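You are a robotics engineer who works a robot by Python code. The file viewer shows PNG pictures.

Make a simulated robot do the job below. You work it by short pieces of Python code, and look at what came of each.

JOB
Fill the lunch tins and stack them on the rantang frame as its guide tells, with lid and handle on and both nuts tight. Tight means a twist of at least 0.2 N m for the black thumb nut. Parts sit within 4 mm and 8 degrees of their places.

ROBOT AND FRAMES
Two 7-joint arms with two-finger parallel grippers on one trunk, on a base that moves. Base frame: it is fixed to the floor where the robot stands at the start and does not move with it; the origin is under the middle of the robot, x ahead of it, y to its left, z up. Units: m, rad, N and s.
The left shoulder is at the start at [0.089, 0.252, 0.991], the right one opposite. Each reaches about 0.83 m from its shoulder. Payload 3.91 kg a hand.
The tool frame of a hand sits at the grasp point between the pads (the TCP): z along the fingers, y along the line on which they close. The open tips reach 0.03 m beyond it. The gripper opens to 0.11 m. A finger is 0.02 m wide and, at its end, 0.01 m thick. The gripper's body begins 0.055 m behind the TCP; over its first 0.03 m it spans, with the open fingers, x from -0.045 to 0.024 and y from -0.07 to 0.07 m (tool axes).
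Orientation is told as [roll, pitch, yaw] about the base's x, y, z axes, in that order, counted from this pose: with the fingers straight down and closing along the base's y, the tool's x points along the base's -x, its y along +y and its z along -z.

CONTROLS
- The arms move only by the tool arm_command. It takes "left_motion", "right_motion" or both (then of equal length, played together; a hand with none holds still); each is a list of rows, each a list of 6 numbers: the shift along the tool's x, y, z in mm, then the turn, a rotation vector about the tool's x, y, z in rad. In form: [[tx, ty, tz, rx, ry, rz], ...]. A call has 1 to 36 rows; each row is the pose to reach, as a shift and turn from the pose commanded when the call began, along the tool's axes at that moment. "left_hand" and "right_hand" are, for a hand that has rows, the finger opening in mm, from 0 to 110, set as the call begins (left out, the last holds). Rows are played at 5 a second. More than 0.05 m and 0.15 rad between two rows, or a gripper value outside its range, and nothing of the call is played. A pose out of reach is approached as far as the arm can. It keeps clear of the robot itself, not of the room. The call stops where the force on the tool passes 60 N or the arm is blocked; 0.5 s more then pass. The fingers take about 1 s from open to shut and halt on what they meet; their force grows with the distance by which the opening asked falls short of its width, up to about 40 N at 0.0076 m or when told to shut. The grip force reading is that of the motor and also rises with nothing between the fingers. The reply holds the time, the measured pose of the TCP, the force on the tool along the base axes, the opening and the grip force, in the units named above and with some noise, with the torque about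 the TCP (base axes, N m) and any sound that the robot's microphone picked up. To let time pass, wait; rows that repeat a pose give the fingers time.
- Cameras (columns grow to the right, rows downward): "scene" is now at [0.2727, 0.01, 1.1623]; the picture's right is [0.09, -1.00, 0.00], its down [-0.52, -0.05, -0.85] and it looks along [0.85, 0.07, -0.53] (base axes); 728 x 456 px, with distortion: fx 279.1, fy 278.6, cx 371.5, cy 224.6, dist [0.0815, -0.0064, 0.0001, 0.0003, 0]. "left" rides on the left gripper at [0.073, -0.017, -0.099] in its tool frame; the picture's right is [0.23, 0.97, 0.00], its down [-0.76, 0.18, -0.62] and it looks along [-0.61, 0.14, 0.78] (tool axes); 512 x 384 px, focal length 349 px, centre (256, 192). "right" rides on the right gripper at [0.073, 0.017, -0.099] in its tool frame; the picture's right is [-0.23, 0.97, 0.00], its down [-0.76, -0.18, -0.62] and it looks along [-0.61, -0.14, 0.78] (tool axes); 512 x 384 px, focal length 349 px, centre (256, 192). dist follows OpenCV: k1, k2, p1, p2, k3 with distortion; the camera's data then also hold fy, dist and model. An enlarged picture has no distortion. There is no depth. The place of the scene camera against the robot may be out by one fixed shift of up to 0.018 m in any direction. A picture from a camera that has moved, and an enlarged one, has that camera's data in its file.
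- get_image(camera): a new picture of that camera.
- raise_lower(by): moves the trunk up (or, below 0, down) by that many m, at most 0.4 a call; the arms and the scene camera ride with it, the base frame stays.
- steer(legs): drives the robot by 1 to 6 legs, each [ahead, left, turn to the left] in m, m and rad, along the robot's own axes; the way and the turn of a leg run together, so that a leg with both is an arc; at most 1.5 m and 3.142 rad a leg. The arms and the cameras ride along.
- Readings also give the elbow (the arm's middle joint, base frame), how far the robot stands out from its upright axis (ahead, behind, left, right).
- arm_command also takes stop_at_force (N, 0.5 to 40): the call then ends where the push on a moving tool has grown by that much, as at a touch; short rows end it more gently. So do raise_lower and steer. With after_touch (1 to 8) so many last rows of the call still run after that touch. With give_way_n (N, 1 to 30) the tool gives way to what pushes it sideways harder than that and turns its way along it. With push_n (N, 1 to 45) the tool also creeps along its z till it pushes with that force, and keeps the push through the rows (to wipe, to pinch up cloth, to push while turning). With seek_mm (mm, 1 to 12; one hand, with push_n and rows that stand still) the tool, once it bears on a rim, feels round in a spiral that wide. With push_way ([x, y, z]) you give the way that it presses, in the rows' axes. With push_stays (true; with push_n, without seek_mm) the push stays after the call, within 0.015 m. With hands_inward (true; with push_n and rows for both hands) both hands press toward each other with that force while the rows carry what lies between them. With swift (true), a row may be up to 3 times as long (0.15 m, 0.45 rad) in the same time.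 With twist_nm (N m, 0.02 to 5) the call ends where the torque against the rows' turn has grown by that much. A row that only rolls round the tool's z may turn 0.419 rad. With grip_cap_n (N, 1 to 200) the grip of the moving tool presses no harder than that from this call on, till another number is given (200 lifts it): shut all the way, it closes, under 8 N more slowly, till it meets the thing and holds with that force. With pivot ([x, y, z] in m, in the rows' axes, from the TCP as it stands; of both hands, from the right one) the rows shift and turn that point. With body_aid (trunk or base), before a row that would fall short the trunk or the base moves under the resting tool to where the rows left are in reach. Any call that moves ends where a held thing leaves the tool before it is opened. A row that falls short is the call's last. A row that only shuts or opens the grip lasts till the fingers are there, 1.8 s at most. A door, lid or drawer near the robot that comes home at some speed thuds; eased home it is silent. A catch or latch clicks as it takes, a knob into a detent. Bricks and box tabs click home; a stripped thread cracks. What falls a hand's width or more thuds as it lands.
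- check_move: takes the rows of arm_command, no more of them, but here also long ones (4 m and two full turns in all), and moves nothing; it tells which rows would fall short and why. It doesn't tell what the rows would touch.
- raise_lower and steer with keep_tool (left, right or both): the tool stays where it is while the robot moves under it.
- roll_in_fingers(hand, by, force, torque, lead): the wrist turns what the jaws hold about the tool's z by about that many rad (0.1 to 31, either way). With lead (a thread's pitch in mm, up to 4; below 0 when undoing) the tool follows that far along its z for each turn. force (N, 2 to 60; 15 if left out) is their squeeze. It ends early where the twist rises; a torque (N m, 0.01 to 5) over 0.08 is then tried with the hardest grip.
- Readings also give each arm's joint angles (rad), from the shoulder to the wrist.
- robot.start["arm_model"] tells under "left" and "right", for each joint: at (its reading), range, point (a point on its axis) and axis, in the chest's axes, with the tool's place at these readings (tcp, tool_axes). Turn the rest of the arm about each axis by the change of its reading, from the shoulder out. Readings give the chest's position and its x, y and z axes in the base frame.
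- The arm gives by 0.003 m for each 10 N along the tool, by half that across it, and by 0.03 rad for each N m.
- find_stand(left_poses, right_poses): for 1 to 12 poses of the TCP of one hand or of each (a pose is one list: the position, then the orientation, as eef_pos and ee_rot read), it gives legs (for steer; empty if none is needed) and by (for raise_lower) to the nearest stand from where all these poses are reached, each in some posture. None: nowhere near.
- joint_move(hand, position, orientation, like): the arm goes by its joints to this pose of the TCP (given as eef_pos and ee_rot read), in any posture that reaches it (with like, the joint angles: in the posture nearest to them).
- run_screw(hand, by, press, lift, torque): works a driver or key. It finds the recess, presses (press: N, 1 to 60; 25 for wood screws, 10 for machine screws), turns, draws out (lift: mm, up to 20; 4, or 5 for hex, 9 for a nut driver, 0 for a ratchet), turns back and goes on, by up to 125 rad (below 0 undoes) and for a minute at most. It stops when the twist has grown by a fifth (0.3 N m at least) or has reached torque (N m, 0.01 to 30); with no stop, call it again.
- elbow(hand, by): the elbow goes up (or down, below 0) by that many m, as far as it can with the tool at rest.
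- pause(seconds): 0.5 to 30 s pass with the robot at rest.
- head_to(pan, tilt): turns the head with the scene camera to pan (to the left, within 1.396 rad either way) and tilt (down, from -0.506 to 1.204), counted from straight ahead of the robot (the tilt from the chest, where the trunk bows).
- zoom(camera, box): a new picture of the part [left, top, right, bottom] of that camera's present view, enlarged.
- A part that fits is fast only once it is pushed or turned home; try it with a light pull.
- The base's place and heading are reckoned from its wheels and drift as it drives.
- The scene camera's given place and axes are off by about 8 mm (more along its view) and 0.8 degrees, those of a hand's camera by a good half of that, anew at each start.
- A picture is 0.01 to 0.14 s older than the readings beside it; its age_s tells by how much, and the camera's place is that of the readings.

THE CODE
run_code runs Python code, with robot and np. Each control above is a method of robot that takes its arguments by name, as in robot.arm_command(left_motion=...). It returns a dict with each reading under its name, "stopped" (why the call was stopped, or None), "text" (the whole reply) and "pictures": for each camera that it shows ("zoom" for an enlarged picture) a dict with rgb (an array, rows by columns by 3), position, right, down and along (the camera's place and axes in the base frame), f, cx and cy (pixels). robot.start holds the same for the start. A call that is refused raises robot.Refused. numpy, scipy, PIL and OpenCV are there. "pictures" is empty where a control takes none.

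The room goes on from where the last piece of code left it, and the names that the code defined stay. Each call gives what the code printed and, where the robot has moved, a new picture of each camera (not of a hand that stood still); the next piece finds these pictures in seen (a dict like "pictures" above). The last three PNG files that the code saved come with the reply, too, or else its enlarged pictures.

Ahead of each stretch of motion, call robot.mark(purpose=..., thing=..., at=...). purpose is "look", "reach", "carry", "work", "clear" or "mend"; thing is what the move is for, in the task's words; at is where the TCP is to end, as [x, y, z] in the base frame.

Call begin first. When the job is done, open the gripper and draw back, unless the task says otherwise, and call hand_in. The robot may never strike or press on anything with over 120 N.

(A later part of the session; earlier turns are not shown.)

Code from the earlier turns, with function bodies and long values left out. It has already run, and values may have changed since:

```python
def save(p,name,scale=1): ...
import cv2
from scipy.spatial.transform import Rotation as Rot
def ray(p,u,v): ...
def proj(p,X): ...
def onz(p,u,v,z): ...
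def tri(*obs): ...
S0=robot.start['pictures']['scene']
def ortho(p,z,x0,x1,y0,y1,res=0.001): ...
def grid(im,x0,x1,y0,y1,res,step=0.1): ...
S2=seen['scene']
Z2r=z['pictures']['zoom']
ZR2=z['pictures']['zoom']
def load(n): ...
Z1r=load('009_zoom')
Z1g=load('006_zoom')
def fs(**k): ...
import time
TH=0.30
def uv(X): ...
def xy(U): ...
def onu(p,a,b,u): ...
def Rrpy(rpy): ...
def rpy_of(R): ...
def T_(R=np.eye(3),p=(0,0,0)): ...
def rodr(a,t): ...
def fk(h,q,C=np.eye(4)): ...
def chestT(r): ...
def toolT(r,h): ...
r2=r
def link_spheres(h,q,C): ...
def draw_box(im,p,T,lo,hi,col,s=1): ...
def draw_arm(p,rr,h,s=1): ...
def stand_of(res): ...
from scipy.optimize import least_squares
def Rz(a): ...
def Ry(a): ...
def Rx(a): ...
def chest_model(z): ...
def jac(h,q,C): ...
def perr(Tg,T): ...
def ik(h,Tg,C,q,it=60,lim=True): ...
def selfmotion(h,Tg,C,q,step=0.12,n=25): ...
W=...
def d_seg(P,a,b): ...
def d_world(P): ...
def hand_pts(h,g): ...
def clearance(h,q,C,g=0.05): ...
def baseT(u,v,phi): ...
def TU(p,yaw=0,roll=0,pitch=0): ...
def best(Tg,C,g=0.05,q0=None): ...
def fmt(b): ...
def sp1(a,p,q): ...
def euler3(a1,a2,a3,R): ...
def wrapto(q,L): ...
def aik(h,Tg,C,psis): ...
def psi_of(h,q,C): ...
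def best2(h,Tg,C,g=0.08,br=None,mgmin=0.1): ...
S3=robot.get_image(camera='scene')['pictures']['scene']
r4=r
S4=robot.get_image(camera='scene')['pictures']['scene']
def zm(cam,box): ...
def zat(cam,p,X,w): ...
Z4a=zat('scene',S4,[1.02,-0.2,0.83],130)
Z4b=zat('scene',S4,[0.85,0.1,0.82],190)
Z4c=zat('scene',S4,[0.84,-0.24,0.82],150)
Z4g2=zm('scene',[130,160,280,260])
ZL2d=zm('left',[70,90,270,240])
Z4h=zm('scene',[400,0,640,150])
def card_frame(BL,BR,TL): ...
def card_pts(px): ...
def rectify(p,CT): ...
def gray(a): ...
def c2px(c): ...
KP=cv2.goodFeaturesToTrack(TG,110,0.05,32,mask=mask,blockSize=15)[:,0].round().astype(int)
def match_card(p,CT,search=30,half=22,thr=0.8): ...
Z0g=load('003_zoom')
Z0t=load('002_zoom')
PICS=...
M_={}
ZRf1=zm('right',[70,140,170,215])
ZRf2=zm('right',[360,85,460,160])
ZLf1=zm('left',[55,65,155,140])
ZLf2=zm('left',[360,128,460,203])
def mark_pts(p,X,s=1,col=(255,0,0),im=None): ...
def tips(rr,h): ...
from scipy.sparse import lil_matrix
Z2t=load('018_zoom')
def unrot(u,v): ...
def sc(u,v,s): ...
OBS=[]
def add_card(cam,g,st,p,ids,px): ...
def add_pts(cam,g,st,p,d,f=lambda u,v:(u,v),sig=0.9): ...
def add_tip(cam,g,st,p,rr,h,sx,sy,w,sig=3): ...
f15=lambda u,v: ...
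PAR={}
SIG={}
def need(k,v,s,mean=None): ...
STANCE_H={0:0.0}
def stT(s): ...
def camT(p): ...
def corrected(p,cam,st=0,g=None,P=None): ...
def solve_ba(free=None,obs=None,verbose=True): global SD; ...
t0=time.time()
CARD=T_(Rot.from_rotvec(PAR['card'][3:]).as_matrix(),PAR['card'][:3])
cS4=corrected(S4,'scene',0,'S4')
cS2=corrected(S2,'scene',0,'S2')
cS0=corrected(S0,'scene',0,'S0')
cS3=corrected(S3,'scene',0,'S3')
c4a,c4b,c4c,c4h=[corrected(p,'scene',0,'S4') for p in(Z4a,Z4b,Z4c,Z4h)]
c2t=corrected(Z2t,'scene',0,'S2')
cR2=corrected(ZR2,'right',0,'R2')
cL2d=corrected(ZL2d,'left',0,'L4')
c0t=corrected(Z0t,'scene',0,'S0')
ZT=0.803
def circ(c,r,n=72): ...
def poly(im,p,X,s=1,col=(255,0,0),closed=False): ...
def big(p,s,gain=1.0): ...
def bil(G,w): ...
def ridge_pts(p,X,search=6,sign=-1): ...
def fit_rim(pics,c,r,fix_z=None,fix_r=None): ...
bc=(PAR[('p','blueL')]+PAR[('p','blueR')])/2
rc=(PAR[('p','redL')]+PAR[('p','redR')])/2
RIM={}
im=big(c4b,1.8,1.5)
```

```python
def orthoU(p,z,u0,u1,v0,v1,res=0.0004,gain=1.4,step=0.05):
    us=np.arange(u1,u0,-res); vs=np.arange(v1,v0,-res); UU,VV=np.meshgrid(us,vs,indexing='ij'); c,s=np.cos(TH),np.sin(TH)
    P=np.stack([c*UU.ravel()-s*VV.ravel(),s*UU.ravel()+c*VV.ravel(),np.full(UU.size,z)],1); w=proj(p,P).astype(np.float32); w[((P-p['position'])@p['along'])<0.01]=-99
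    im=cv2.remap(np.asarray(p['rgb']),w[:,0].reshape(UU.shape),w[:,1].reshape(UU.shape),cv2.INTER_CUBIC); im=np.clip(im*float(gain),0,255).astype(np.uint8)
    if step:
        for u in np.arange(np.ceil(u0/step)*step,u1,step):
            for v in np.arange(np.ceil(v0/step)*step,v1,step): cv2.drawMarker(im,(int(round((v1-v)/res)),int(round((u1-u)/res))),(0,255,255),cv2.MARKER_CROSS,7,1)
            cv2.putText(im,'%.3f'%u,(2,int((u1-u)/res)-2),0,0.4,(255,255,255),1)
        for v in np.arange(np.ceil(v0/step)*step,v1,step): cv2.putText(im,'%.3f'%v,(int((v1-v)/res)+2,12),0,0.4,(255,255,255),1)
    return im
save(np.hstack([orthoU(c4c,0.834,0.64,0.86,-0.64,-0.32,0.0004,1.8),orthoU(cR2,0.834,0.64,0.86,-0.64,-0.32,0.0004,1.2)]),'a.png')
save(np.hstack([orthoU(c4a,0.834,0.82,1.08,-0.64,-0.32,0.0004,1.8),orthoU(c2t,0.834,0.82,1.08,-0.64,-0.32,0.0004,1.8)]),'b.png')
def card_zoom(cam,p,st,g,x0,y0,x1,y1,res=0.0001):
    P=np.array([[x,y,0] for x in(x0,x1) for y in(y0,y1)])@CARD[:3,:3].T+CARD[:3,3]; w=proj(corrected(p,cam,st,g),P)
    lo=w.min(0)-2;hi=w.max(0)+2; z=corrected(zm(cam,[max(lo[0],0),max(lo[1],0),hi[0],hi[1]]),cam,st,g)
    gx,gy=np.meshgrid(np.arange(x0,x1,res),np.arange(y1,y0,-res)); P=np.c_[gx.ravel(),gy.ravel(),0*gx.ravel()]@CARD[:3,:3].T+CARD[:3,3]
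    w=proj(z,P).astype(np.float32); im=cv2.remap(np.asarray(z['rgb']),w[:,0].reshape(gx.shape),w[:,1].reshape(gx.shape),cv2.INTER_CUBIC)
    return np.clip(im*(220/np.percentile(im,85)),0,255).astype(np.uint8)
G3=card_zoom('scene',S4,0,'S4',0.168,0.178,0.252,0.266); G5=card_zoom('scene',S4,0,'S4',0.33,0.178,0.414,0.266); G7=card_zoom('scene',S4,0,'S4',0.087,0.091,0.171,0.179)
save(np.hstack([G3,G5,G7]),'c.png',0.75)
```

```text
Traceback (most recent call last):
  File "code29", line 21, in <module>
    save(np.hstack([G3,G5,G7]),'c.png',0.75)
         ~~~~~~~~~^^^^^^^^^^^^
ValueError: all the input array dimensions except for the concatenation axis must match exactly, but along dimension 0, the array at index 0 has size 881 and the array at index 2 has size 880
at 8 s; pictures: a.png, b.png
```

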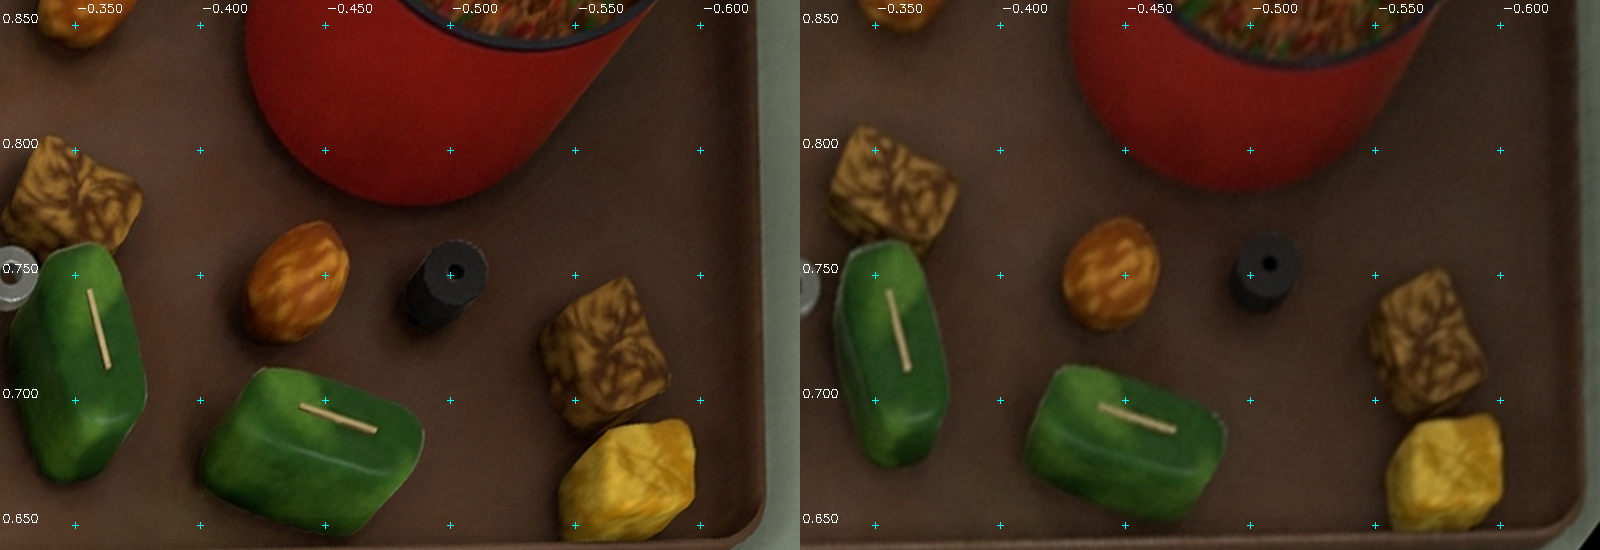

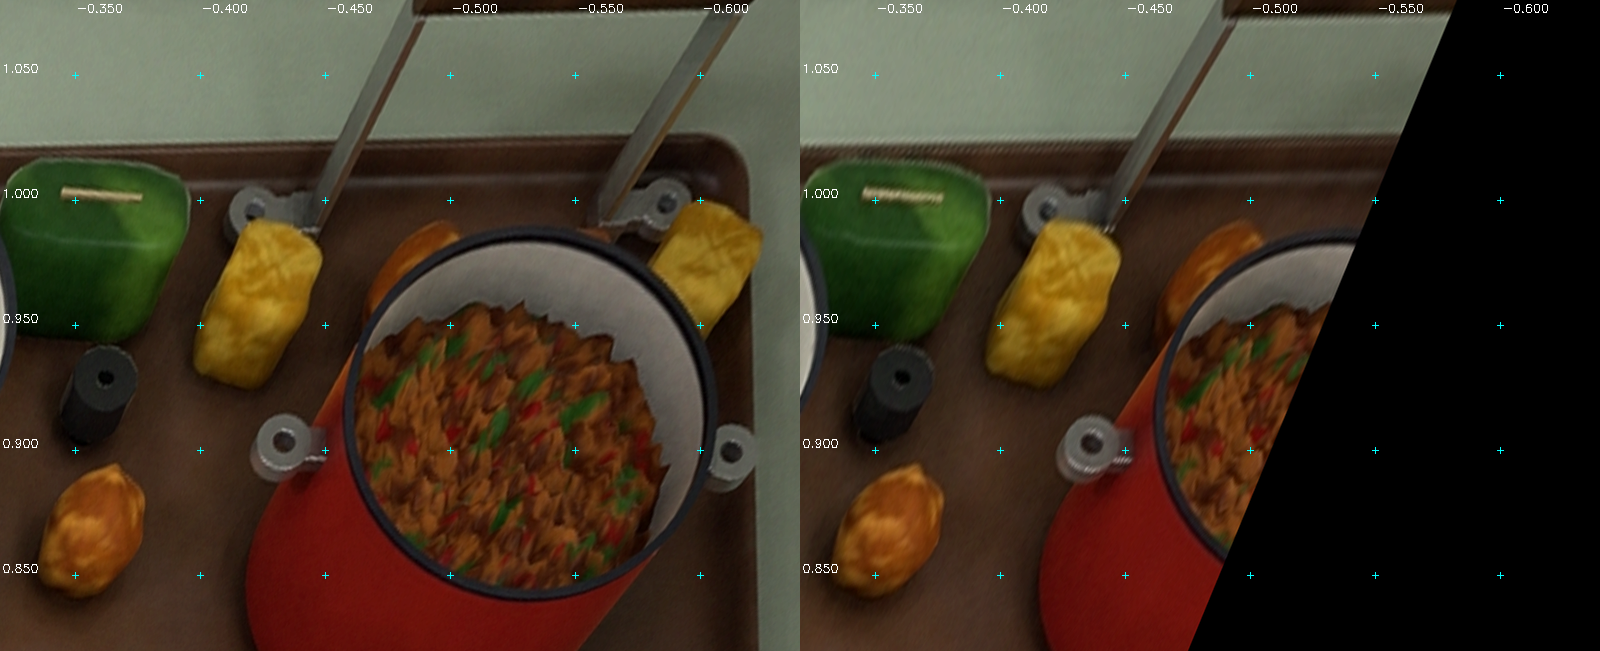

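```python
save(G3,'a.png');save(G5,'b.png');save(G7,'c.png')
```

```text
at 8 s; pictures: a.png, b.png, c.png
```

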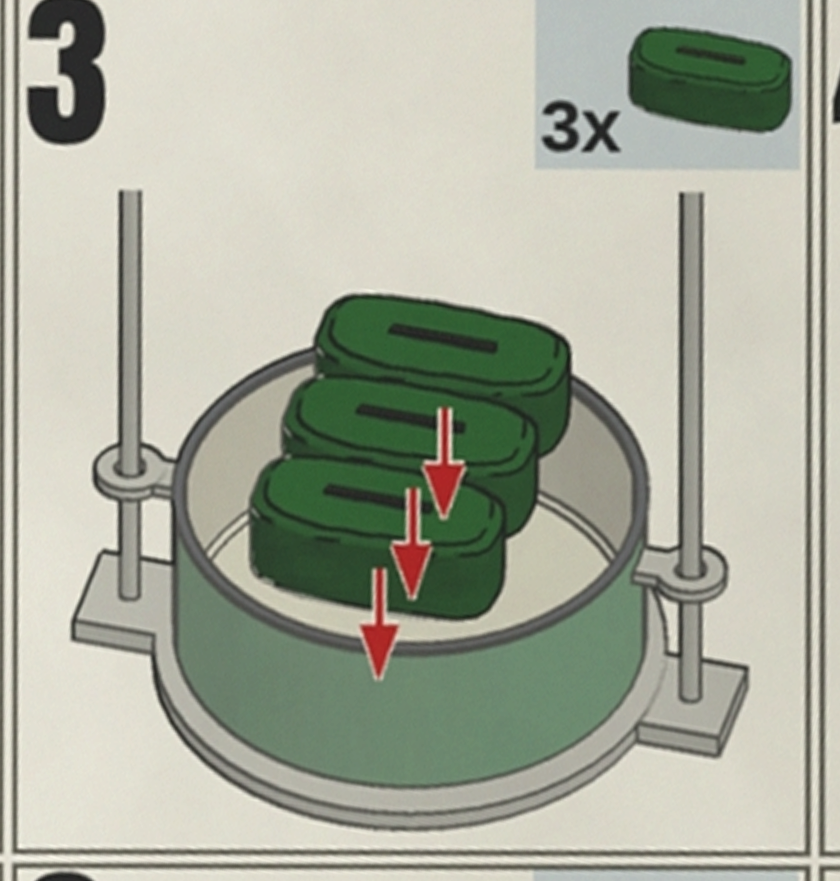

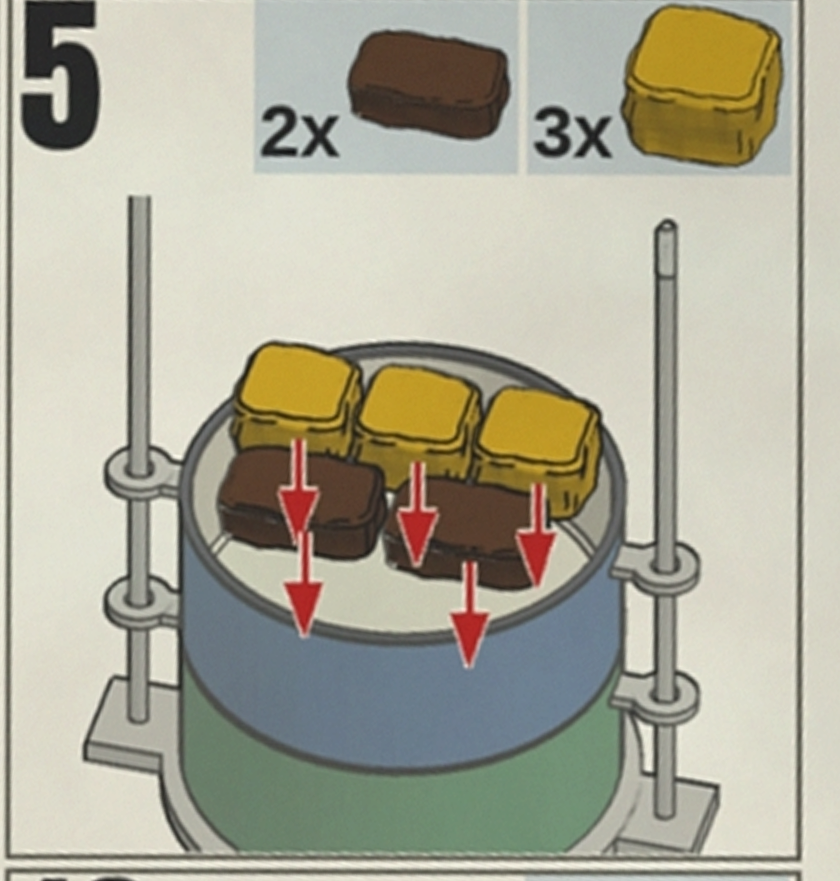

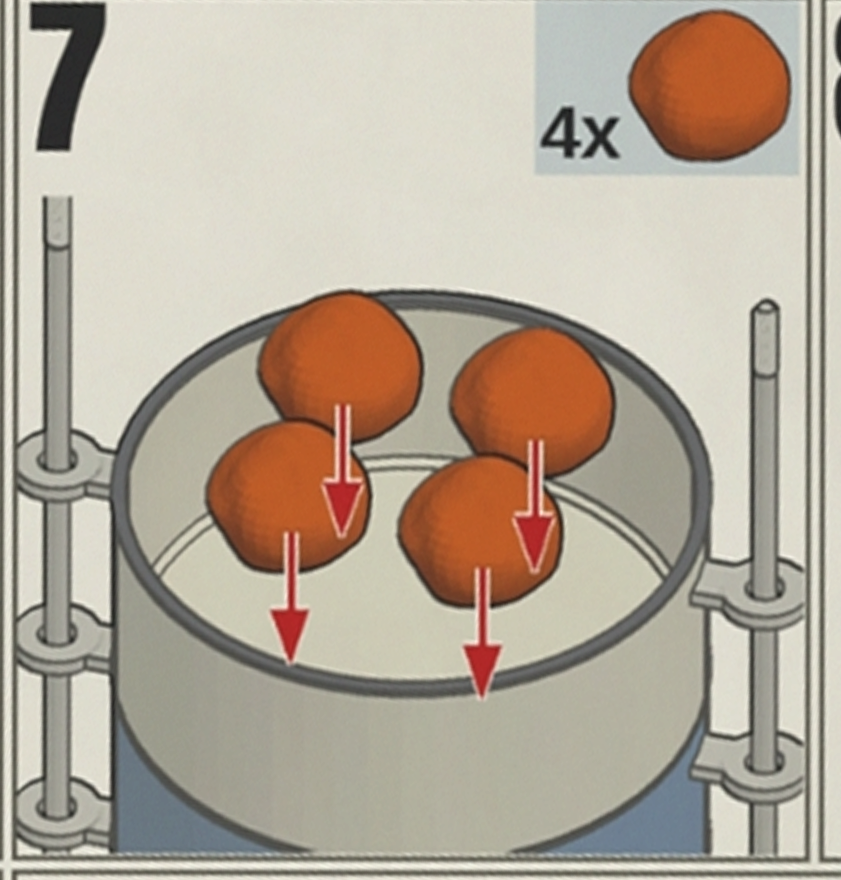

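```python
W.update(rodL=uv(PAR[('p','rodL')]),rodR=uv(PAR[('p','rodR')]),gtop=(0.830,1.065),gbot=(0.678,0.805),gv=(0.074,0.496),shelf=(0.88,1.397),wall=1.15,rwall=-0.72)
FC=(W['rodL']+W['rodR'])/2
def ranges(Tg,C,thr=0.012):
    res={}
    for ps,q,mg in aik('right',Tg,C,np.radians(np.arange(-30,101,5))):
        if mg<0.1 or q[5]>0: continue
        T,sp=link_spheres('right',q,C); P=np.array([s[0] for s in sp]);R=np.array([s[1] for s in sp])
        c=min(float((v-R).min()) for v in d_world(P).values())
        if c>thr and ps>0: res.setdefault('A' if q[0]>0.9 and q[2]<-1 or (q[1]>np.pi/2) else 'B',[]).append((round(np.degrees(ps)),c))
    return ' '.join('%s[%d..%d]%.0f'%(k,min(a for a,c in v),max(a for a,c in v),1000*max(c for a,c in v)) for k,v in res.items()) or '--'
tg=[TU((FC[0]-0.029,FC[1],0.85),0,0,0.21),TU((FC[0]+0.029,FC[1],0.85),0,0,-0.21),TU((FC[0]-0.0685,FC[1],0.867),np.pi/2),TU((FC[0]+0.0685,FC[1],0.867),np.pi/2)]
print([ (t@[0,0,-.19,1])[:3].round(3) for t in tg])
for phi in(45,55,65,75):
  for z in(1.1,1.198,1.26):
    for v in(0.25,0.32,0.39,0.46):
        C=baseT(0.215,v,np.radians(phi))@chest_model(z); s=[ranges(t,C) for t in tg]
        if s[0]!='--' and s[1]!='--': print(phi,z,v,' | '.join(s))
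```

```text
[array([0.997, 0.263, 1.036]), array([0.976, 0.263, 1.036]), array([0.918, 0.263, 1.057]), array([1.055, 0.263, 1.057])]
45 1.1 0.32 A[25..25]13 | A[15..35]16 | -- | --
45 1.1 0.39 A[20..35]25 | A[15..25]15 | -- | --
45 1.1 0.46 A[20..35]21 | A[15..15]12 | -- | A[20..30]20
45 1.198 0.32 A[25..30]16 | A[15..50]21 | A[15..15]13 | --
45 1.198 0.39 A[20..40]26 | A[15..45]22 | A[15..15]14 | --
45 1.198 0.46 A[20..45]27 | A[15..35]19 | -- | --
45 1.26 0.32 A[35..45]15 | A[40..40]13 | A[15..20]14 | --
45 1.26 0.39 A[35..50]19 | A[40..40]13 | A[15..20]15 | --
55 1.1 0.32 A[20..25]20 | A[15..45]21 | -- | --
55 1.1 0.39 A[20..40]27 | A[15..35]19 | -- | A[20..25]17
55 1.1 0.46 A[20..35]26 | A[15..20]15 | -- | A[20..35]25
55 1.198 0.32 A[20..30]21 | A[10..45]27 | A[15..30]19 | A[20..20]12
55 1.198 0.39 A[20..40]27 | A[15..50]27 | A[15..25]18 | A[20..30]20
55 1.198 0.46 A[20..50]27 | A[15..40]25 | A[15..20]15 | A[20..50]26
55 1.26 0.39 A[40..50]18 | A[15..55]28 | A[10..30]23 | --
55 1.26 0.46 A[40..55]25 | A[15..45]25 | A[15..25]19 | --
65 1.1 0.25 A[20..20]17 | A[10..35]25 | -- | --
65 1.1 0.32 A[20..30]24 | A[15..45]23 | -- | A[20..20]15
65 1.1 0.39 A[20..45]27 | A[15..30]20 | -- | A[20..30]23
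65 1.1 0.46 A[20..35]26 | A[20..20]13 | -- | A[20..45]24
65 1.198 0.25 A[20..25]17 | A[10..35]27 | A[10..35]24 | --
65 1.198 0.32 A[20..30]23 | A[10..50]27 | A[10..30]24 | A[20..25]19
65 1.198 0.39 A[20..45]27 | A[15..50]27 | A[10..25]22 | A[20..40]26
65 1.198 0.46 A[15..50]27 | A[15..40]26 | A[15..20]16 | A[20..50]27 B[55..60]14
65 1.26 0.32 A[20..30]24 | A[10..50]27 B[55..55]13 | A[10..40]28 | A[30..30]14
65 1.26 0.39 A[20..40]27 B[45..50]16 | A[15..45]27 B[55..55]14 | B[10..10]26 A[10..35]26 | A[25..50]24
65 1.26 0.46 A[15..35]27 B[45..55]24 | B[15..15]27 A[15..45]27 | A[10..25]23 | A[25..35]17 B[40..100]19
75 1.1 0.25 A[20..25]21 | A[10..45]26 | -- | A[20..20]13
75 1.1 0.32 A[20..40]27 | A[15..35]23 | -- | A[20..25]20
75 1.1 0.39 A[20..40]27 | A[15..25]18 | -- | A[20..40]26
75 1.198 0.25 A[20..30]21 | A[10..40]27 | A[10..35]26 | A[20..25]17
75 1.198 0.32 A[20..40]27 | A[10..55]27 | A[10..30]25 | A[20..35]24
75 1.198 0.39 A[15..55]27 | A[15..45]27 | A[10..25]21 | A[20..45]31
75 1.198 0.46 A[15..45]27 | A[20..35]22 | A[15..15]14 | A[20..75]23 B[60..75]20
75 1.26 0.25 A[20..30]21 | A[10..45]27 | B[10..10]30 A[10..45]30 | --
75 1.26 0.32 A[20..40]27 | B[10..10]27 A[10..60]27 | A[10..40]29 | A[30..35]19 B[40..40]13
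75 1.26 0.39 A[15..45]27 B[60..65]15 | A[15..50]27 | A[10..30]27 | B[20..60]29
at 8 s; pictures: none, as the robot has not moved
```

```python
PHI=np.radians(70)
def base_of(rr): return np.array(rr['robot x, y, heading'],float)
def leg_to(b,x,y,h):
    dth=h-b[2]; D=Rz(-b[2]-dth/2)[:2,:2]@np.array([x-b[0],y-b[1]]); s=np.sinc(dth/2/np.pi)
    return [float(D[0]/s),float(D[1]/s),float(dth)]
def brief(rr,h='right'):
    print('t',rr['time'],'stopped',rr['stopped'],'| tcp',rr[h+'_eef_pos'],rr[h+'_ee_rot'],'F',rr[h+'_force'],'Tq',rr[h+'_ft_torque'],'grip',rr[h+'_grip_width'],rr[h+'_finger_force'],'q',rr[h+'_joint angles'],'base',rr['robot x, y, heading'])
    known=('time','left_','right_','trunk travel','robot x','stands out','chest ','head pan')
    for l in rr['text'].split('\n'):
        if not l.startswith(known): print('   >',l)
robot.mark(purpose='reach',thing='green tin',at=xy([0.943,0.021,0.867]).tolist())
t=xy([0.215,0.05]); leg=leg_to(base_of(r4),t[0],t[1],TH+PHI); print(leg)
r=robot.steer(legs=[leg]); brief(r)
r=robot.head_to(pan=-1.39,tilt=0.62); r5=r; print(r['text']); print(uv(base_of(r)[:2]),np.degrees(base_of(r)[2]-TH))
```

```text
[0.2358269578201551, -0.057040959783216105, 1.5247304763960305]
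t 12.3 stopped None | tcp [0.3747, 0.499, 1.3395] [0.0, -0.002, 1.532] F [0.4, 0.0, 0.5] Tq [0.01, -0.03, -0.02] grip 0.1096 0.0 q [2.628, 0.578, -1.464, 1.576, 2.206, -2.011, 1.178] base [0.1924, 0.1071, 1.53]
   > cut short: leg 1
time: 14.2
left_eef_pos: [-0.0097, 0.5962, 1.2434]
left_ee_rot: [0.003, -0.003, 1.532]
left_force: [-0.3, 0.0, 0.3]
left_ft_torque: [0.04, -0.01, 0.02]
left_grip_width: 0.11
left_finger_force: 0.1
left_joint angles: [2.29, 0.661, -1.339, 1.559, -1.272, 2.011, -2.145]
left_elbow: [-0.2314, 0.4327, 1.2926]
right_eef_pos: [0.3747, 0.4987, 1.3397]
right_ee_rot: [0.0, -0.002, 1.532]
right_force: [-0.8, 0.2, -0.3]
right_ft_torque: [0.03, -0.02, 0.02]
right_grip_width: 0.1096
right_finger_force: 0.0
right_joint angles: [2.628, 0.578, -1.464, 1.576, 2.206, -2.011, 1.178]
right_elbow: [0.6117, 0.3637, 1.3816]
trunk travel left (down, up): [-0.449, 0.066]
robot x, y, heading: [0.1925, 0.1072, 1.53]
stands out: [0.532, 0.28, 0.508, 0.479]
chest position: [0.1922, 0.1353, 1.1989]
chest axes: [[0.0353, 0.9341, -0.3554], [-0.9993, 0.0378, 0.0], [0.0134, 0.3551, 0.9347]]
head pan, tilt: [-1.389, 0.62]
[0.2156 0.0455] 70.47380880109125
at 14 s; pictures: scene, right, left
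```

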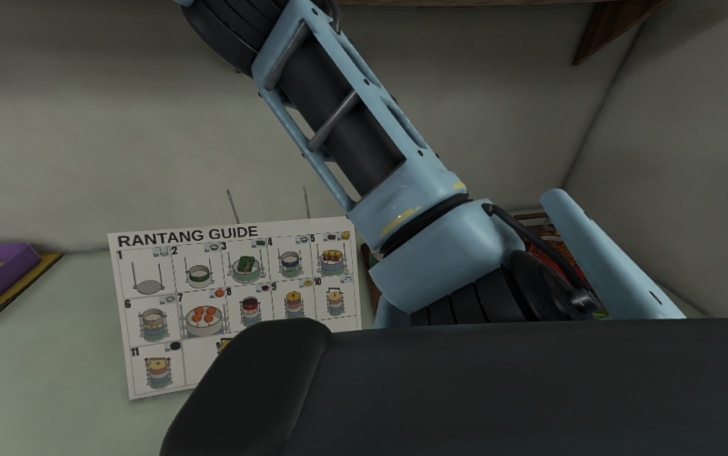

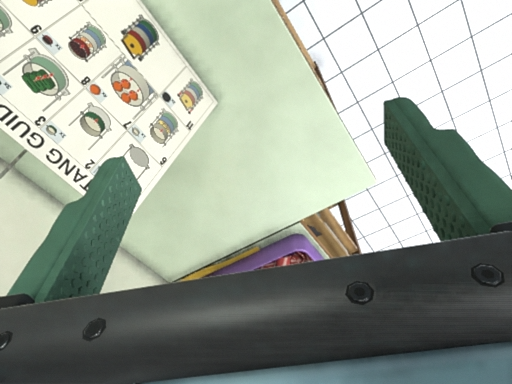

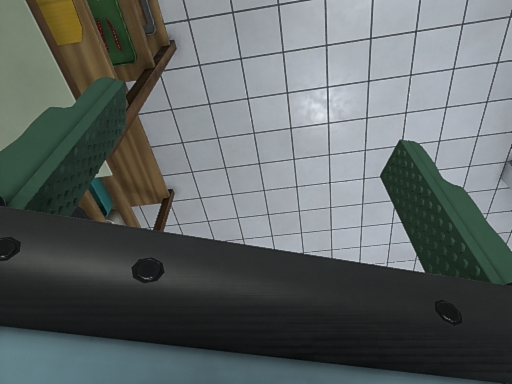

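```python
ST=1; STANCE_H[ST]=base_of(r5)[2]; need(('st',ST),np.zeros(3),[.05,.05,.05])
def card_box(p,cam,st,sub=(0,0,.42,.297),pad=6):
    P=np.array([[x,y,0] for x in np.linspace(sub[0],sub[2],5) for y in np.linspace(sub[1],sub[3],5)])@CARD[:3,:3].T+CARD[:3,3]
    w=proj(corrected(p,cam,st),P); H,Wd=p['rgb'].shape[:2]
    lo=np.clip(w.min(0)-pad,0,[Wd,H]);hi=np.clip(w.max(0)+pad,0,[Wd,H]); return [*lo,*hi]
def see_card(cam,p,st,g,sub=(0,0,.42,.297),search=45,add=True):
    b=card_box(p,cam,st,sub)
    if min(b[2]-b[0],b[3]-b[1])<30: print('card not in view'); return None
    z=zm(cam,b); ids,px=match_card(corrected(z,cam,st),CARD,search=search); print(cam,g,'card matches',len(ids))
    if len(ids)>=8 and add: add_card(cam,g,st,z,ids,px)
    return z
S5=robot.get_image(camera='scene')['pictures']['scene']; R5=robot.get_image(camera='right')['pictures']['right']
Z5g=see_card('scene',S5,ST,'S5'); ZR5g=see_card('right',R5,ST,'R5')
solve_ba(free=lambda k:k==('st',ST) or k in(('g','S5'),('g','R5')),obs=[o for o in OBS if o[2]==ST])
Z5r=zm('scene',[215,170,325,239]); c=corrected(Z5r,'scene',ST,'S5')
print(proj(c,[PAR[('p','rodL')],PAR[('p','rodR')]]))
save(Z5r,'a.png',2)
```

```text
scene S5 card matches 84
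right R5 card matches 64
rms 1.11 n 148 bad []
('st', 1) [  7.2   3.3 -12.3] +- [0.5 0.5 0.7]
[[ 89.21818557 133.29812205]
 [577.66998983 108.47901777]]
at 14 s; pictures: a.png
```

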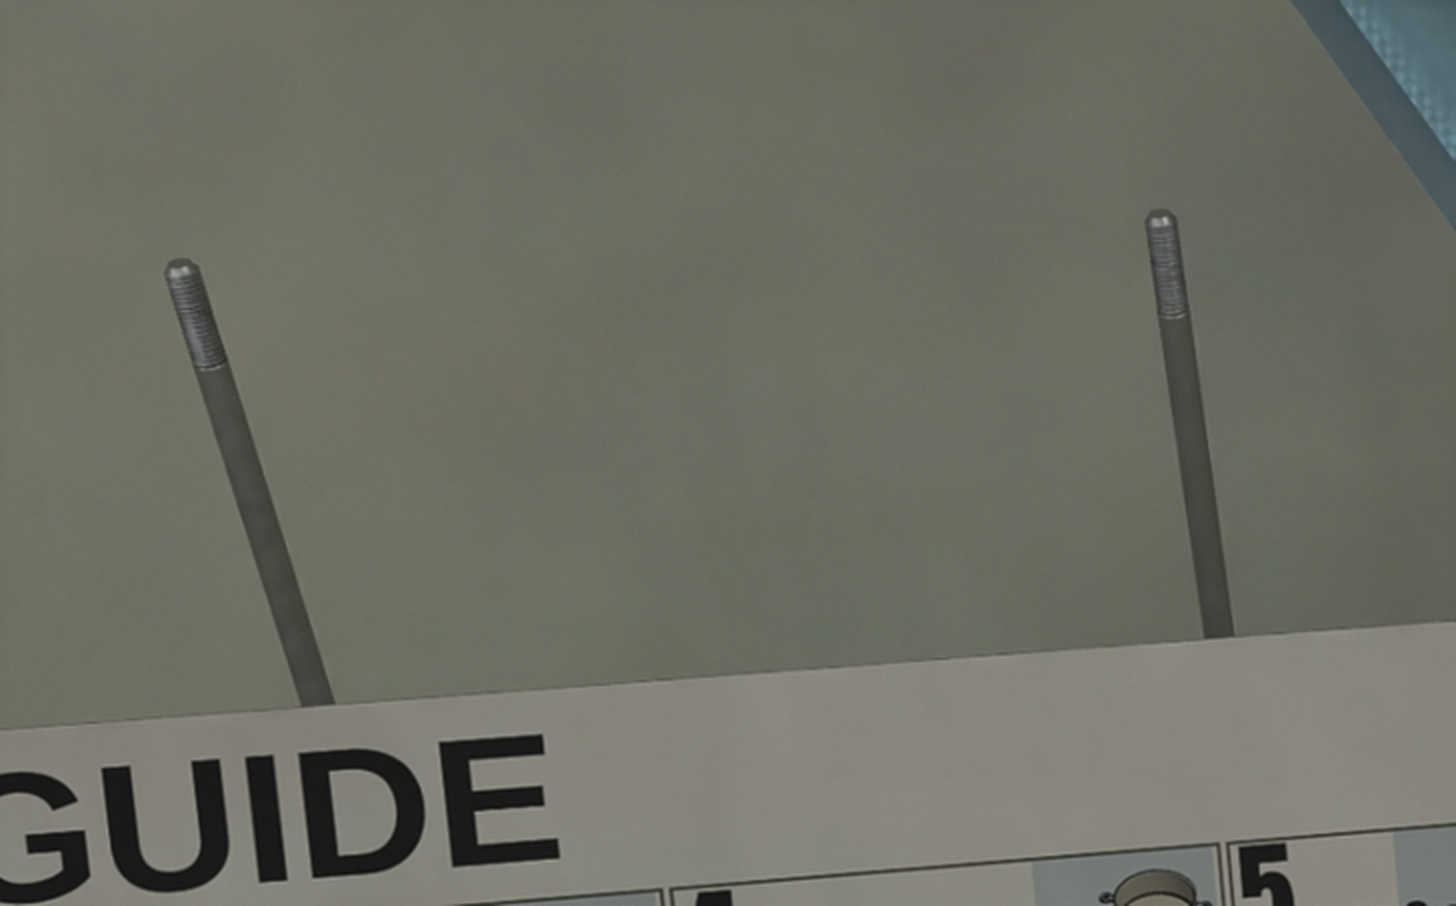

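```python
f2=lambda u,v:sc(u,v,2)
add_pts('scene','S5',ST,Z5r,dict(rodL=(180,263),rodR=(1160,212)),f2)
def update_map():
    global CARD,FC
    CARD=T_(Rot.from_rotvec(PAR['card'][3:]).as_matrix(),PAR['card'][:3])
    W.update(rodL=uv(PAR[('p','rodL')]),rodR=uv(PAR[('p','rodR')])); FC=(W['rodL']+W['rodR'])/2
    print('rods',W['rodL'],W['rodR'],np.linalg.norm(W['rodL']-W['rodR']).round(4),(SD.get(('p','rodR'),np.zeros(3))*1000).round(1),'card top',uv((CARD@[.42,.297,0,1])[:3]))
solve_ba(); update_map()
TT=T_(Rz(-TH))  # map -> table frame
def U_of(T,st=None): return TT@stT(PAR[('st',ST if st is None else st)])@T      # reckoned -> table
def B_of(T,st=None): return np.linalg.inv(TT@stT(PAR[('st',ST if st is None else st)]))@T   # table -> reckoned
def CU(rr): return U_of(chestT(rr))
def qof(rr,h='right'): return np.array(rr[h+'_joint angles'])
def minclear(q,C,g=0.05):
    c=clearance('right',q,C,g); k=min(c,key=lambda k:c[k][0]); return (k,)+c[k]
def show_ik(Tg,C,ps=range(10,91,10),g=0.05):
    for p_,q,mg in aik('right',Tg,C,np.radians(list(ps))):
        if q[5]<0: print(' psi',round(np.degrees(p_)),q.round(2),'mg %.2f'%mg,minclear(q,C,g))
C=CU(r5); print('tool',U_of(toolT(r5,'right'))[:3,3].round(3),'shoulder',(C@[0.02,-.252,0,1]).round(3))
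for Tg in (TU((0.86,-0.01,1.10),0.3),TU((0.943,0.021,0.867),0.0),TU((0.943,0.021,1.13),0.0)):
    print(Tg[:3,3]); show_ik(Tg,C)
```

```text
rms 0.66 n 1025 bad [('S1', 'tip', (-1, 1), np.float64(4.0))]
scene [ -4.4  -5.1  -4.6   4.8  -0.1 -14.8] +- [0.4 3.5 2.2 0.7 1.2 0.8]
shift [ 5.1  4.  -3.6] +- [0.5 0.6 4.1]
pad [ 9.8  1.2 30.1] +- [0.1 0.1 0.7]
left [-4.2  2.   3.7  1.8 -6.   4. ] +- [0.3 0.5 0.7 1.3 1.3 1.1]
right [ 0.9 -3.6 -5.   3.9  6.7  2.8] +- [0.3 0.5 0.7 1.2 1.3 1.4]
('st', 1) [  2.3   3.1 -11.1] +- [0.9 0.9 1. ]
rods [0.988  0.3505 1.0558] [0.9833 0.1782 1.056 ] 0.1724 [2.3 1.3 1.4] card top [0.8256 0.0757 1.0638]
tool [0.513 0.362 1.34 ] shoulder [0.471 0.004 1.192 1.   ]
[ 0.86 -0.01  1.1 ]
 psi 40 [ 0.82  2.54 -1.09  1.98  2.32 -1.03  0.37] mg 0.02 ('shelf', 0.031, 'fore')
 psi 50 [ 0.97  2.48 -1.07  1.98  2.19 -1.14  0.48] mg 0.09 ('shelf', 0.035, 'fore')
 psi 60 [ 1.13  2.41 -1.07  1.98  2.07 -1.27  0.57] mg 0.16 ('shelf', 0.041, 'fore')
 psi 70 [ 1.3   2.34 -1.09  1.98  1.96 -1.41  0.63] mg 0.22 ('shelf', 0.048, 'fore')
 psi 80 [ 1.49  2.28 -1.12  1.98  1.87 -1.55  0.68] mg 0.29 ('guide', 0.049, 'hand')
 psi 90 [ 1.69  2.22 -1.18  1.98  1.79 -1.69  0.72] mg 0.31 ('guide', 0.049, 'hand')
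[0.943 0.021 0.867]
 psi 10 [-0.09  2.1  -0.87  1.59  2.78 -0.48  0.32] mg 0.09 ('guide', 0.054, 'fore')
 psi 20 [ 0.11  2.02 -0.91  1.59  2.46 -0.55  0.54] mg 0.40 ('guide', 0.058, 'fore')
 psi 30 [ 0.35  1.95 -1.01  1.59  2.21 -0.64  0.7 ] mg 0.61 ('guide', 0.06, 'hand')
 psi 40 [ 0.66  1.9  -1.17  1.59  2.01 -0.75  0.8 ] mg 0.67 ('guide', 0.06, 'hand')
 psi 50 [ 1.04  1.86 -1.41  1.59  1.85 -0.87  0.87] mg 0.70 ('guide', 0.06, 'hand')
 psi 60 [ 1.46  1.86 -1.68  1.59  1.71 -1.    0.9 ] mg 0.71 ('guide', 0.06, 'hand')
 psi 70 [ 1.85  1.89 -1.93  1.59  1.59 -1.13  0.91] mg 0.63 ('guide', 0.06, 'hand')
 psi 80 [-0.97  1.2   1.03  1.59  1.48 -1.26  0.91] mg 0.18 ('guide', 0.06, 'hand')
 psi 80 [ 2.17  1.94 -2.11  1.59  1.48 -1.26  0.91] mg 0.46 ('guide', 0.06, 'hand')
 psi 90 [-0.72  1.13  0.93  1.59  1.36 -1.39  0.89] mg 0.43 ('guide', 0.06, 'hand')
 psi 90 [ 2.42  2.01 -2.21  1.59  1.36 -1.39  0.89] mg 0.35 ('guide', 0.06, 'hand')
[0.943 0.021 1.13 ]
 psi 20 [ 0.39  2.52 -1.01  1.6   2.75 -1.05  0.33] mg 0.04 ('shelf', -0.039, 'fore')
 psi 30 [ 0.51  2.46 -0.96  1.6   2.57 -1.11  0.46] mg 0.11 ('shelf', -0.035, 'fore')
 psi 40 [ 0.64  2.39 -0.91  1.6   2.41 -1.19  0.58] mg 0.18 ('shelf', -0.03, 'fore')
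 psi 50 [ 0.78  2.31 -0.88  1.6   2.26 -1.28  0.67] mg 0.25 ('shelf', -0.022, 'fore')
 psi 60 [ 0.92  2.23 -0.87  1.6   2.13 -1.39  0.75] mg 0.33 ('shelf', -0.013, 'fore')
 psi 70 [ 1.08  2.16 -0.87  1.6   2.   -1.5   0.81] mg 0.41 ('shelf', -0.002, 'fore')
 psi 80 [ 1.26  2.08 -0.9   1.6   1.88 -1.62  0.86] mg 0.39 ('shelf', 0.01, 'fore')
 psi 90 [ 1.47  2.01 -0.96  1.6   1.77 -1.75  0.89] mg 0.26 ('shelf', 0.021, 'wrist')
at 14 s; pictures: none, as the robot has not moved
```

```python
from scipy.interpolate import CubicSpline,PchipInterpolator
from scipy.spatial.transform import RotationSpline,Slerp
W['shelf']=(0.92,1.397)
CAMT=np.linalg.inv(toolT(r5,'right'))@camT(R5)@T_(Rot.from_rotvec(PAR['right'][3:]).as_matrix(),PAR['right'][:3])
def vcam(Ttool):
    T=Ttool@CAMT; return dict(position=T[:3,3],right=T[:3,0],down=T[:3,1],along=T[:3,2],f=348.9,cx=256.,cy=192.)
def visible(Ttool,X):
    p=vcam(Ttool); w=np.atleast_2d(proj(p,X)); return [(int(a),int(b),'ok' if 0<a<512 and 0<b<303-a*0.14 else 'NO') for a,b in w]
def path_poses(Ts,vmax=0.22,wmax=0.65,acc=0.5):
    """smooth path through poses (table frame), sampled at 5 rows a second"""
    P=np.array([T[:3,3] for T in Ts]); Rs=Rot.from_matrix([T[:3,:3] for T in Ts])
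    d=np.maximum(np.linalg.norm(np.diff(P,axis=0),axis=1),(Rs[1:]*Rs[:-1].inv()).magnitude()*vmax/wmax); d=np.maximum(d,1e-5)
    s=np.r_[0,np.cumsum(d)]; fp=PchipInterpolator(s,P); 
    rv=[np.zeros(3)]
    E=np.unwrap(np.array([rpy_of(T[:3,:3]) for T in Ts]),axis=0); fe=PchipInterpolator(s,E)
    ss=np.linspace(0,s[-1],400); PP=fp(ss); RR=Rot.from_euler('xyz',fe(ss))
    dl=np.maximum(np.linalg.norm(np.diff(PP,axis=0),axis=1),(RR[1:]*RR[:-1].inv()).magnitude()*vmax/wmax); L=np.r_[0,np.cumsum(dl+1e-9)]
    v=min(vmax,np.sqrt(acc*L[-1])); ta=v/acc; Tt=L[-1]/v+ta; n=max(1,int(np.ceil(Tt/0.2-0.2))); t=np.arange(1,n+1)/n*Tt
    l=np.where(t<ta,.5*acc*t*t,np.where(t>Tt-ta,L[-1]-.5*acc*(Tt-t)**2,v*(t-ta/2))); si=np.interp(l,L,ss); si[-1]=s[-1]
    return [T_(Rrpy(fe(x)),fp(x)) for x in si]
CMD={}  # commanded pose, robot frame
def robT(rr): b=base_of(rr); return T_(Rz(b[2]),(b[0],b[1],0))
def cur(rr=None): return U_of(toolT(r if rr is None else rr,'right'))
def cmdU():
    return U_of(robT(r)@CMD['right']) if 'right' in CMD else cur()
def rows_of(poses,T0):
    out=[]
    for T in poses:
        D=np.linalg.inv(T0)@T; out.append([*map(float,(D[:3,3]*1000).round(2)),*map(float,Rot.from_matrix(D[:3,:3]).as_rotvec().round(5))])
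    return out
def simulate(poses,q,C,g=0.05,show=True):
    worst=('',9,''); 
    for i,T in enumerate(poses):
        q,ok=ik('right',T,C,q); c=minclear(q,C,g)
        if c[1]<worst[1]: worst=c+(i,)
        if not ok: print('  ik fails row',i,q.round(2))
    if show: print(' sim end q',q.round(2),'psi',round(np.degrees(psi_of('right',q,C))),'worst',worst)
    return q
def state():
    T=cur();C=CU(r); print('  U tcp',T[:3,3].round(4),'rpy',rpy_of(T[:3,:3]).round(3),'psi',round(np.degrees(psi_of('right',qof(r),C))),'clear',minclear(qof(r),C,r['right_grip_width']))
r=r5
G0=uv(RIM['green'][:3]); 
for Tg in (TU((0.84,0.02,1.15),0.55,0,-0.3),TU((0.84,0.03,1.16),0.6,0,-0.2),TU((0.86,0.03,1.15),0.7,0,-0.25)):
    print(visible(Tg,[W['rodL'],W['rodR'],[*FC[:2],0.81],G0,G0+[0.086,0,-0.01],G0+[-0.086,0,-0.01]]))
    ps=path_poses([cur(),TU((0.69,0.17,1.27),0.9,0,-0.15),Tg]); print(len(ps)); simulate(ps,qof(r),CU(r),0.11)
print(robot.check_move(right_motion=rows_of(ps,cur()))['text'])
```

```text
[(478, 236, 'NO'), (351, 218, 'ok'), (362, 80, 'ok'), (135, 8, 'ok'), (131, 72, 'ok'), (143, -97, 'NO')]
14
  ik fails row 5 [ 2.97  1.22 -1.76  2.07  2.18 -2.01  1.2 ]
  ik fails row 6 [ 2.97  1.35 -1.76  2.15  2.11 -2.01  1.2 ]
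  ik fails row 7 [ 2.97  1.48 -1.77  2.2   2.02 -2.01  1.18]
  ik fails row 8 [ 2.97  1.61 -1.79  2.24  1.9  -2.01  1.12]
  ik fails row 9 [ 2.97  1.75 -1.81  2.24  1.75 -2.01  1.  ]
  ik fails row 10 [ 2.97  1.92 -1.81  2.22  1.57 -2.01  0.83]
 sim end q [ 2.18  2.16 -1.19  2.18  1.6  -1.9   0.64] psi 116 worst ('guide', 0.055, 'hand', 13)
[(461, 261, 'NO'), (334, 233, 'ok'), (350, 108, 'ok'), (134, 25, 'ok'), (127, 87, 'ok'), (148, -69, 'NO')]
14
  ik fails row 5 [ 2.97  1.21 -1.75  2.07  2.19 -2.    1.21]
  ik fails row 6 [ 2.97  1.34 -1.76  2.14  2.12 -2.    1.2 ]
  ik fails row 7 [ 2.97  1.46 -1.78  2.19  2.04 -2.    1.18]
  ik fails row 8 [ 2.97  1.58 -1.8   2.22  1.93 -2.    1.12]
  ik fails row 9 [ 2.97  1.7  -1.83  2.21  1.8  -2.    1.02]
  ik fails row 10 [ 2.97  1.84 -1.84  2.18  1.64 -2.    0.88]
  ik fails row 11 [ 2.97  1.98 -1.84  2.14  1.47 -2.    0.7 ]
 sim end q [ 2.16  2.07 -1.16  2.1   1.66 -1.99  0.63] psi 116 worst ('guide', 0.056, 'hand', 11)
[(443, 258, 'NO'), (325, 226, 'ok'), (341, 97, 'ok'), (120, -16, 'NO'), (106, 53, 'ok'), (144, -127, 'NO')]
14
  ik fails row 5 [ 2.97  1.23 -1.75  2.09  2.18 -2.    1.22]
  ik fails row 6 [ 2.97  1.36 -1.76  2.16  2.11 -2.    1.2 ]
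  ik fails row 7 [ 2.97  1.49 -1.78  2.2   2.01 -2.    1.15]
  ik fails row 8 [ 2.97  1.62 -1.81  2.21  1.89 -2.    1.06]
  ik fails row 9 [ 2.97  1.75 -1.83  2.2   1.73 -2.    0.91]
  ik fails row 10 [ 2.97  1.9  -1.83  2.16  1.56 -2.    0.72]
 sim end q [ 2.17  2.1  -1.21  2.06  1.62 -1.9   0.46] psi 115 worst ('guide', 0.053, 'hand', 13)
right hand would fall short: row 6, 7, 8, 9, 10, 11, 12, 13, 14 (row 6: joint 1, 6 at its end (1 is at the shoulder); short by 0.021 m and 0.017 rad; another posture of the arm reaches the last pose; with body_aid the robot looks for a place from which the rows are in reach)
at 14 s; pictures: scene
```

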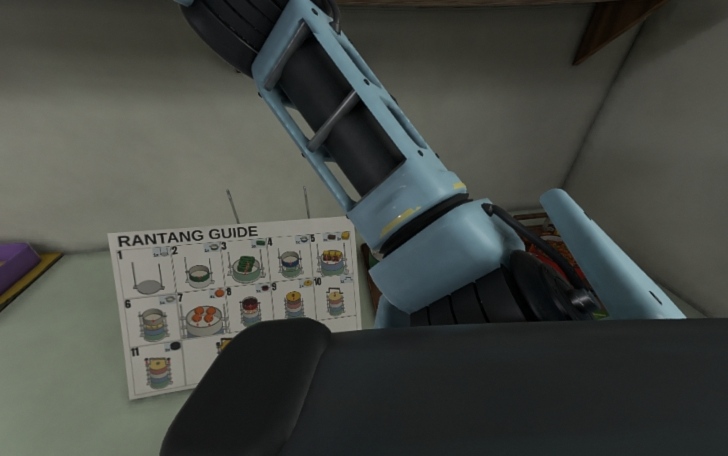

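```python
FING=[np.array([(0,305),(60,205),(110,155),(125,155),(145,185),(102,295)],np.float32),np.array([(382,98),(410,95),(460,128),(515,180),(515,228),(438,242),(382,148)],np.float32)]
def visible(Ttool,X):
    p=vcam(Ttool); w=np.atleast_2d(proj(p,X))
    return [(int(a),int(b),'ok' if 0<a<512 and 0<b<298-a*0.14 and all(cv2.pointPolygonTest(F,(float(a),float(b)),True)<-4 for F in FING) else 'NO') for a,b in w]
def pick_q(Tg,C,psi):
    s=[(mg,q) for p_,q,mg in aik('right',Tg,C,[np.radians(psi)]) if q[5]<0 and (q[2]<0.3)]
    return max(s,key=lambda a:a[0])[1] if s else None
def jsim(q0,q1,C,g=0.11,n=13):
    for s in np.linspace(0,1,n):
        q=q0+(q1-q0)*s; T,_=fk('right',q,C); print('   ',T[:3,3].round(3),rpy_of(T[:3,:3]).round(2),minclear(q,C,g))
C=CU(r)
for Tg in (TU((0.91,0.05,1.12),1.0,0,-0.3),TU((0.90,0.04,1.13),1.0,0,-0.25),TU((0.92,0.04,1.12),1.1,0,-0.35)):
    print(visible(Tg,[W['rodL'],W['rodR'],[*FC[:2],0.81]])); show_ik(Tg,C,(50,60,70,80),0.11)
Tg=TU((0.91,0.05,1.12),1.0,0,-0.3); q1=pick_q(Tg,C,65); jsim(qof(r),q1,C)
```

```text
[(389, 274, 'NO'), (295, 226, 'ok'), (309, 88, 'ok')]
 psi 50 [ 0.92  2.44 -1.01  1.89  2.3  -0.89 -0.28] mg 0.13 ('guide', 0.036, 'hand')
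 psi 60 [ 1.08  2.36 -1.01  1.89  2.14 -1.01 -0.17] mg 0.20 ('guide', 0.036, 'hand')
 psi 70 [ 1.25  2.29 -1.02  1.89  2.01 -1.14 -0.09] mg 0.27 ('guide', 0.036, 'hand')
 psi 80 [ 1.43  2.22 -1.06  1.89  1.89 -1.27 -0.03] mg 0.34 ('guide', 0.036, 'hand')
[(387, 284, 'NO'), (293, 234, 'ok'), (309, 106, 'ok')]
 psi 50 [ 0.92  2.47 -1.    1.9   2.31 -0.96 -0.28] mg 0.10 ('guide', 0.038, 'hand')
 psi 60 [ 1.07  2.39 -0.99  1.9   2.16 -1.08 -0.17] mg 0.17 ('guide', 0.038, 'hand')
 psi 70 [ 1.24  2.32 -0.99  1.9   2.03 -1.2  -0.09] mg 0.25 ('guide', 0.038, 'hand')
 psi 80 [ 1.41  2.24 -1.02  1.9   1.92 -1.34 -0.03] mg 0.32 ('guide', 0.038, 'hand')
[(370, 266, 'NO'), (292, 219, 'ok'), (301, 80, 'ok')]
 psi 50 [ 0.94  2.44 -1.07  1.85  2.39 -0.87 -0.49] mg 0.13 ('guide', 0.041, 'hand')
 psi 60 [ 1.1   2.37 -1.06  1.85  2.22 -0.98 -0.37] mg 0.19 ('guide', 0.041, 'hand')
 psi 70 [ 1.27  2.31 -1.07  1.85  2.07 -1.1  -0.28] mg 0.26 ('guide', 0.041, 'hand')
 psi 80 [ 1.46  2.24 -1.1   1.85  1.95 -1.23 -0.21] mg 0.32 ('guide', 0.041, 'hand')
    [0.512 0.362 1.34 ] [ 0.   -0.    1.22] ('shelf', 0.163, 'elbow')
    [0.554 0.371 1.308] [0.16 0.04 1.24] ('shelf', 0.133, 'elbow')
    [0.596 0.374 1.273] [0.31 0.06 1.25] ('shelf', 0.116, 'fore')
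    [0.638 0.369 1.237] [0.43 0.06 1.22] ('shelf', 0.103, 'fore')
    [0.679 0.356 1.2  ] [0.53 0.04 1.18] ('shelf', 0.079, 'fore')
    [0.719 0.335 1.164] [0.59 0.01 1.12] ('shelf', 0.073, 'wrist')
    [0.758 0.305 1.132] [ 0.61 -0.03  1.05] ('guide', 0.03, 'hand')
    [0.793 0.268 1.106] [ 0.6  -0.07  0.98] ('guide', -0.008, 'hand')
    [0.825 0.225 1.088] [ 0.54 -0.13  0.92] ('guide', 0.028, 'hand')
    [0.853 0.179 1.079] [ 0.46 -0.18  0.88] ('guide', 0.024, 'hand')
    [0.877 0.132 1.082] [ 0.34 -0.24  0.88] ('guide', 0.005, 'hand')
    [0.896 0.088 1.095] [ 0.18 -0.28  0.92] ('guide', 0.015, 'hand')
    [0.91 0.05 1.12] [-0.  -0.3  1. ] ('guide', 0.036, 'hand')
at 14 s; pictures: none, as the robot has not moved
```

```python
Tg=TU((0.885,0.225,1.125),0.45,0,-0.2)
print(visible(Tg,[W['rodL'],W['rodR'],[*FC[:2],0.81]]))
ps=path_poses([cur(),TU((0.72,0.35,1.24),0.85,0,-0.15),Tg]); print(len(ps)); q=simulate(ps,qof(r),CU(r),0.11)
print(robot.check_move(right_motion=rows_of(ps,cur()))['text'])
ps2=path_poses([Tg,TU((0.905,0.07,1.10),0.15,0,-0.05),TU((0.925,0.01,0.97),0.0)]); q=simulate(ps2,q,CU(r),0.06)
print(visible(ps2[-1],[G0,G0+[0.086,0,-0.01],G0+[-0.086,0,-0.01]]))
```

```text
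[(374, 228, 'ok'), (146, 201, 'ok'), (253, 49, 'ok')]
13
 sim end q [ 2.42  1.55 -1.71  1.79  1.49 -1.8   0.98] psi 103 worst ('guide', 0.039, 'hand', 11)
every row is in reach
 sim end q [ 2.28  2.07 -1.83  1.76  1.42 -1.65  0.92] psi 99 worst ('guide', 0.028, 'hand', 9)
[(173, 131, 'ok'), (213, 215, 'ok'), (117, -17, 'NO')]
at 14 s; pictures: scene
```

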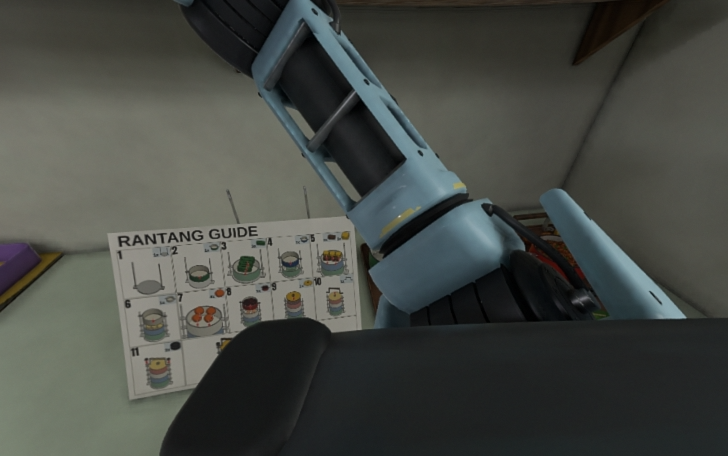

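```python
def do(poses,hand=None,**k):
    global r
    a=dict(right_motion=rows_of(poses,cur()),**k)
    if hand is not None: a['right_hand']=float(hand)
    r=robot.arm_command(**a); brief(r); state(); return r
def mk(purpose,thing,U): robot.mark(purpose=purpose,thing=thing,at=[float(x) for x in B_of(T_(p=np.array(U)[:3] if np.ndim(U)==1 else U[:3,3]))[:3,3].round(4)])
mk('reach','green tin',[0.943,0.021,0.86])
do(ps); r6=r
```

```text
t 17.2 stopped None | tcp [0.7711, 0.4819, 1.1245] [-0.002, -0.197, 0.759] F [0.1, -1.2, 0.1] Tq [-0.03, -0.02, 0.01] grip 0.1096 0.0 q [2.304, 1.548, -1.6, 1.792, 1.484, -1.799, 0.983] base [0.1924, 0.1072, 1.53]
   > right joints allow a turn about the tool's z of: [1.92, -3.84]
  U tcp [0.8848 0.2251 1.1245] rpy [-0.002 -0.197  0.448] psi 103 clear ('guide', 0.038, 'hand')
at 17 s; pictures: scene, right
```

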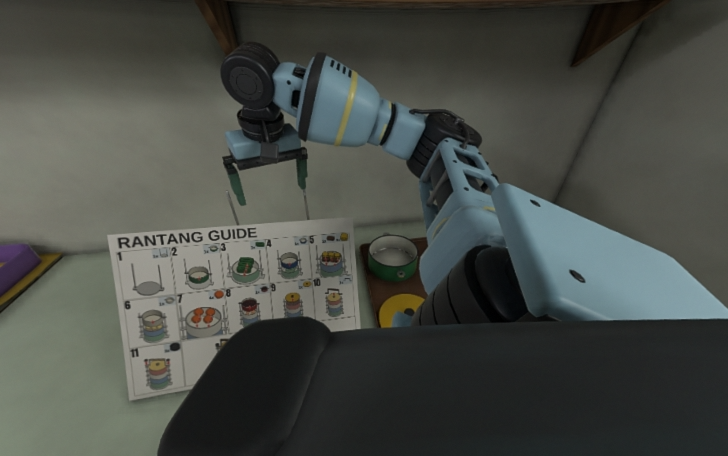

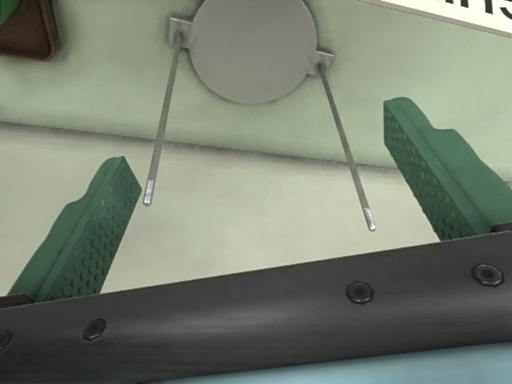

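```python
S6=seen['scene'];R6=seen['right']
ZR6a=zm('right',[105,160,195,228]);ZR6b=zm('right',[325,190,415,258]);ZR6c=zm('right',[155,0,345,142])
Z6f=zm('scene',[205,140,325,215]); Z6g=see_card('scene',S6,ST,'S6'); Z6b=zm('scene',[150,0,330,113]); Z6t=zm('scene',[335,220,455,295])
save(np.vstack([np.hstack([ZR6a['rgb'],ZR6b['rgb']]),np.hstack([ZR6c['rgb'],0*ZR6c['rgb']])]),'a.png',1.5)
save(Z6f,'b.png',2); save(np.hstack([Z6b['rgb'],Z6t['rgb']]),'c.png')
print(Z6b['rgb'].shape,ZR6a['rgb'].shape)
```

```text
scene S6 card matches 91
(453, 728, 3) (384, 512, 3)
at 17 s; pictures: a.png, b.png, c.png
```

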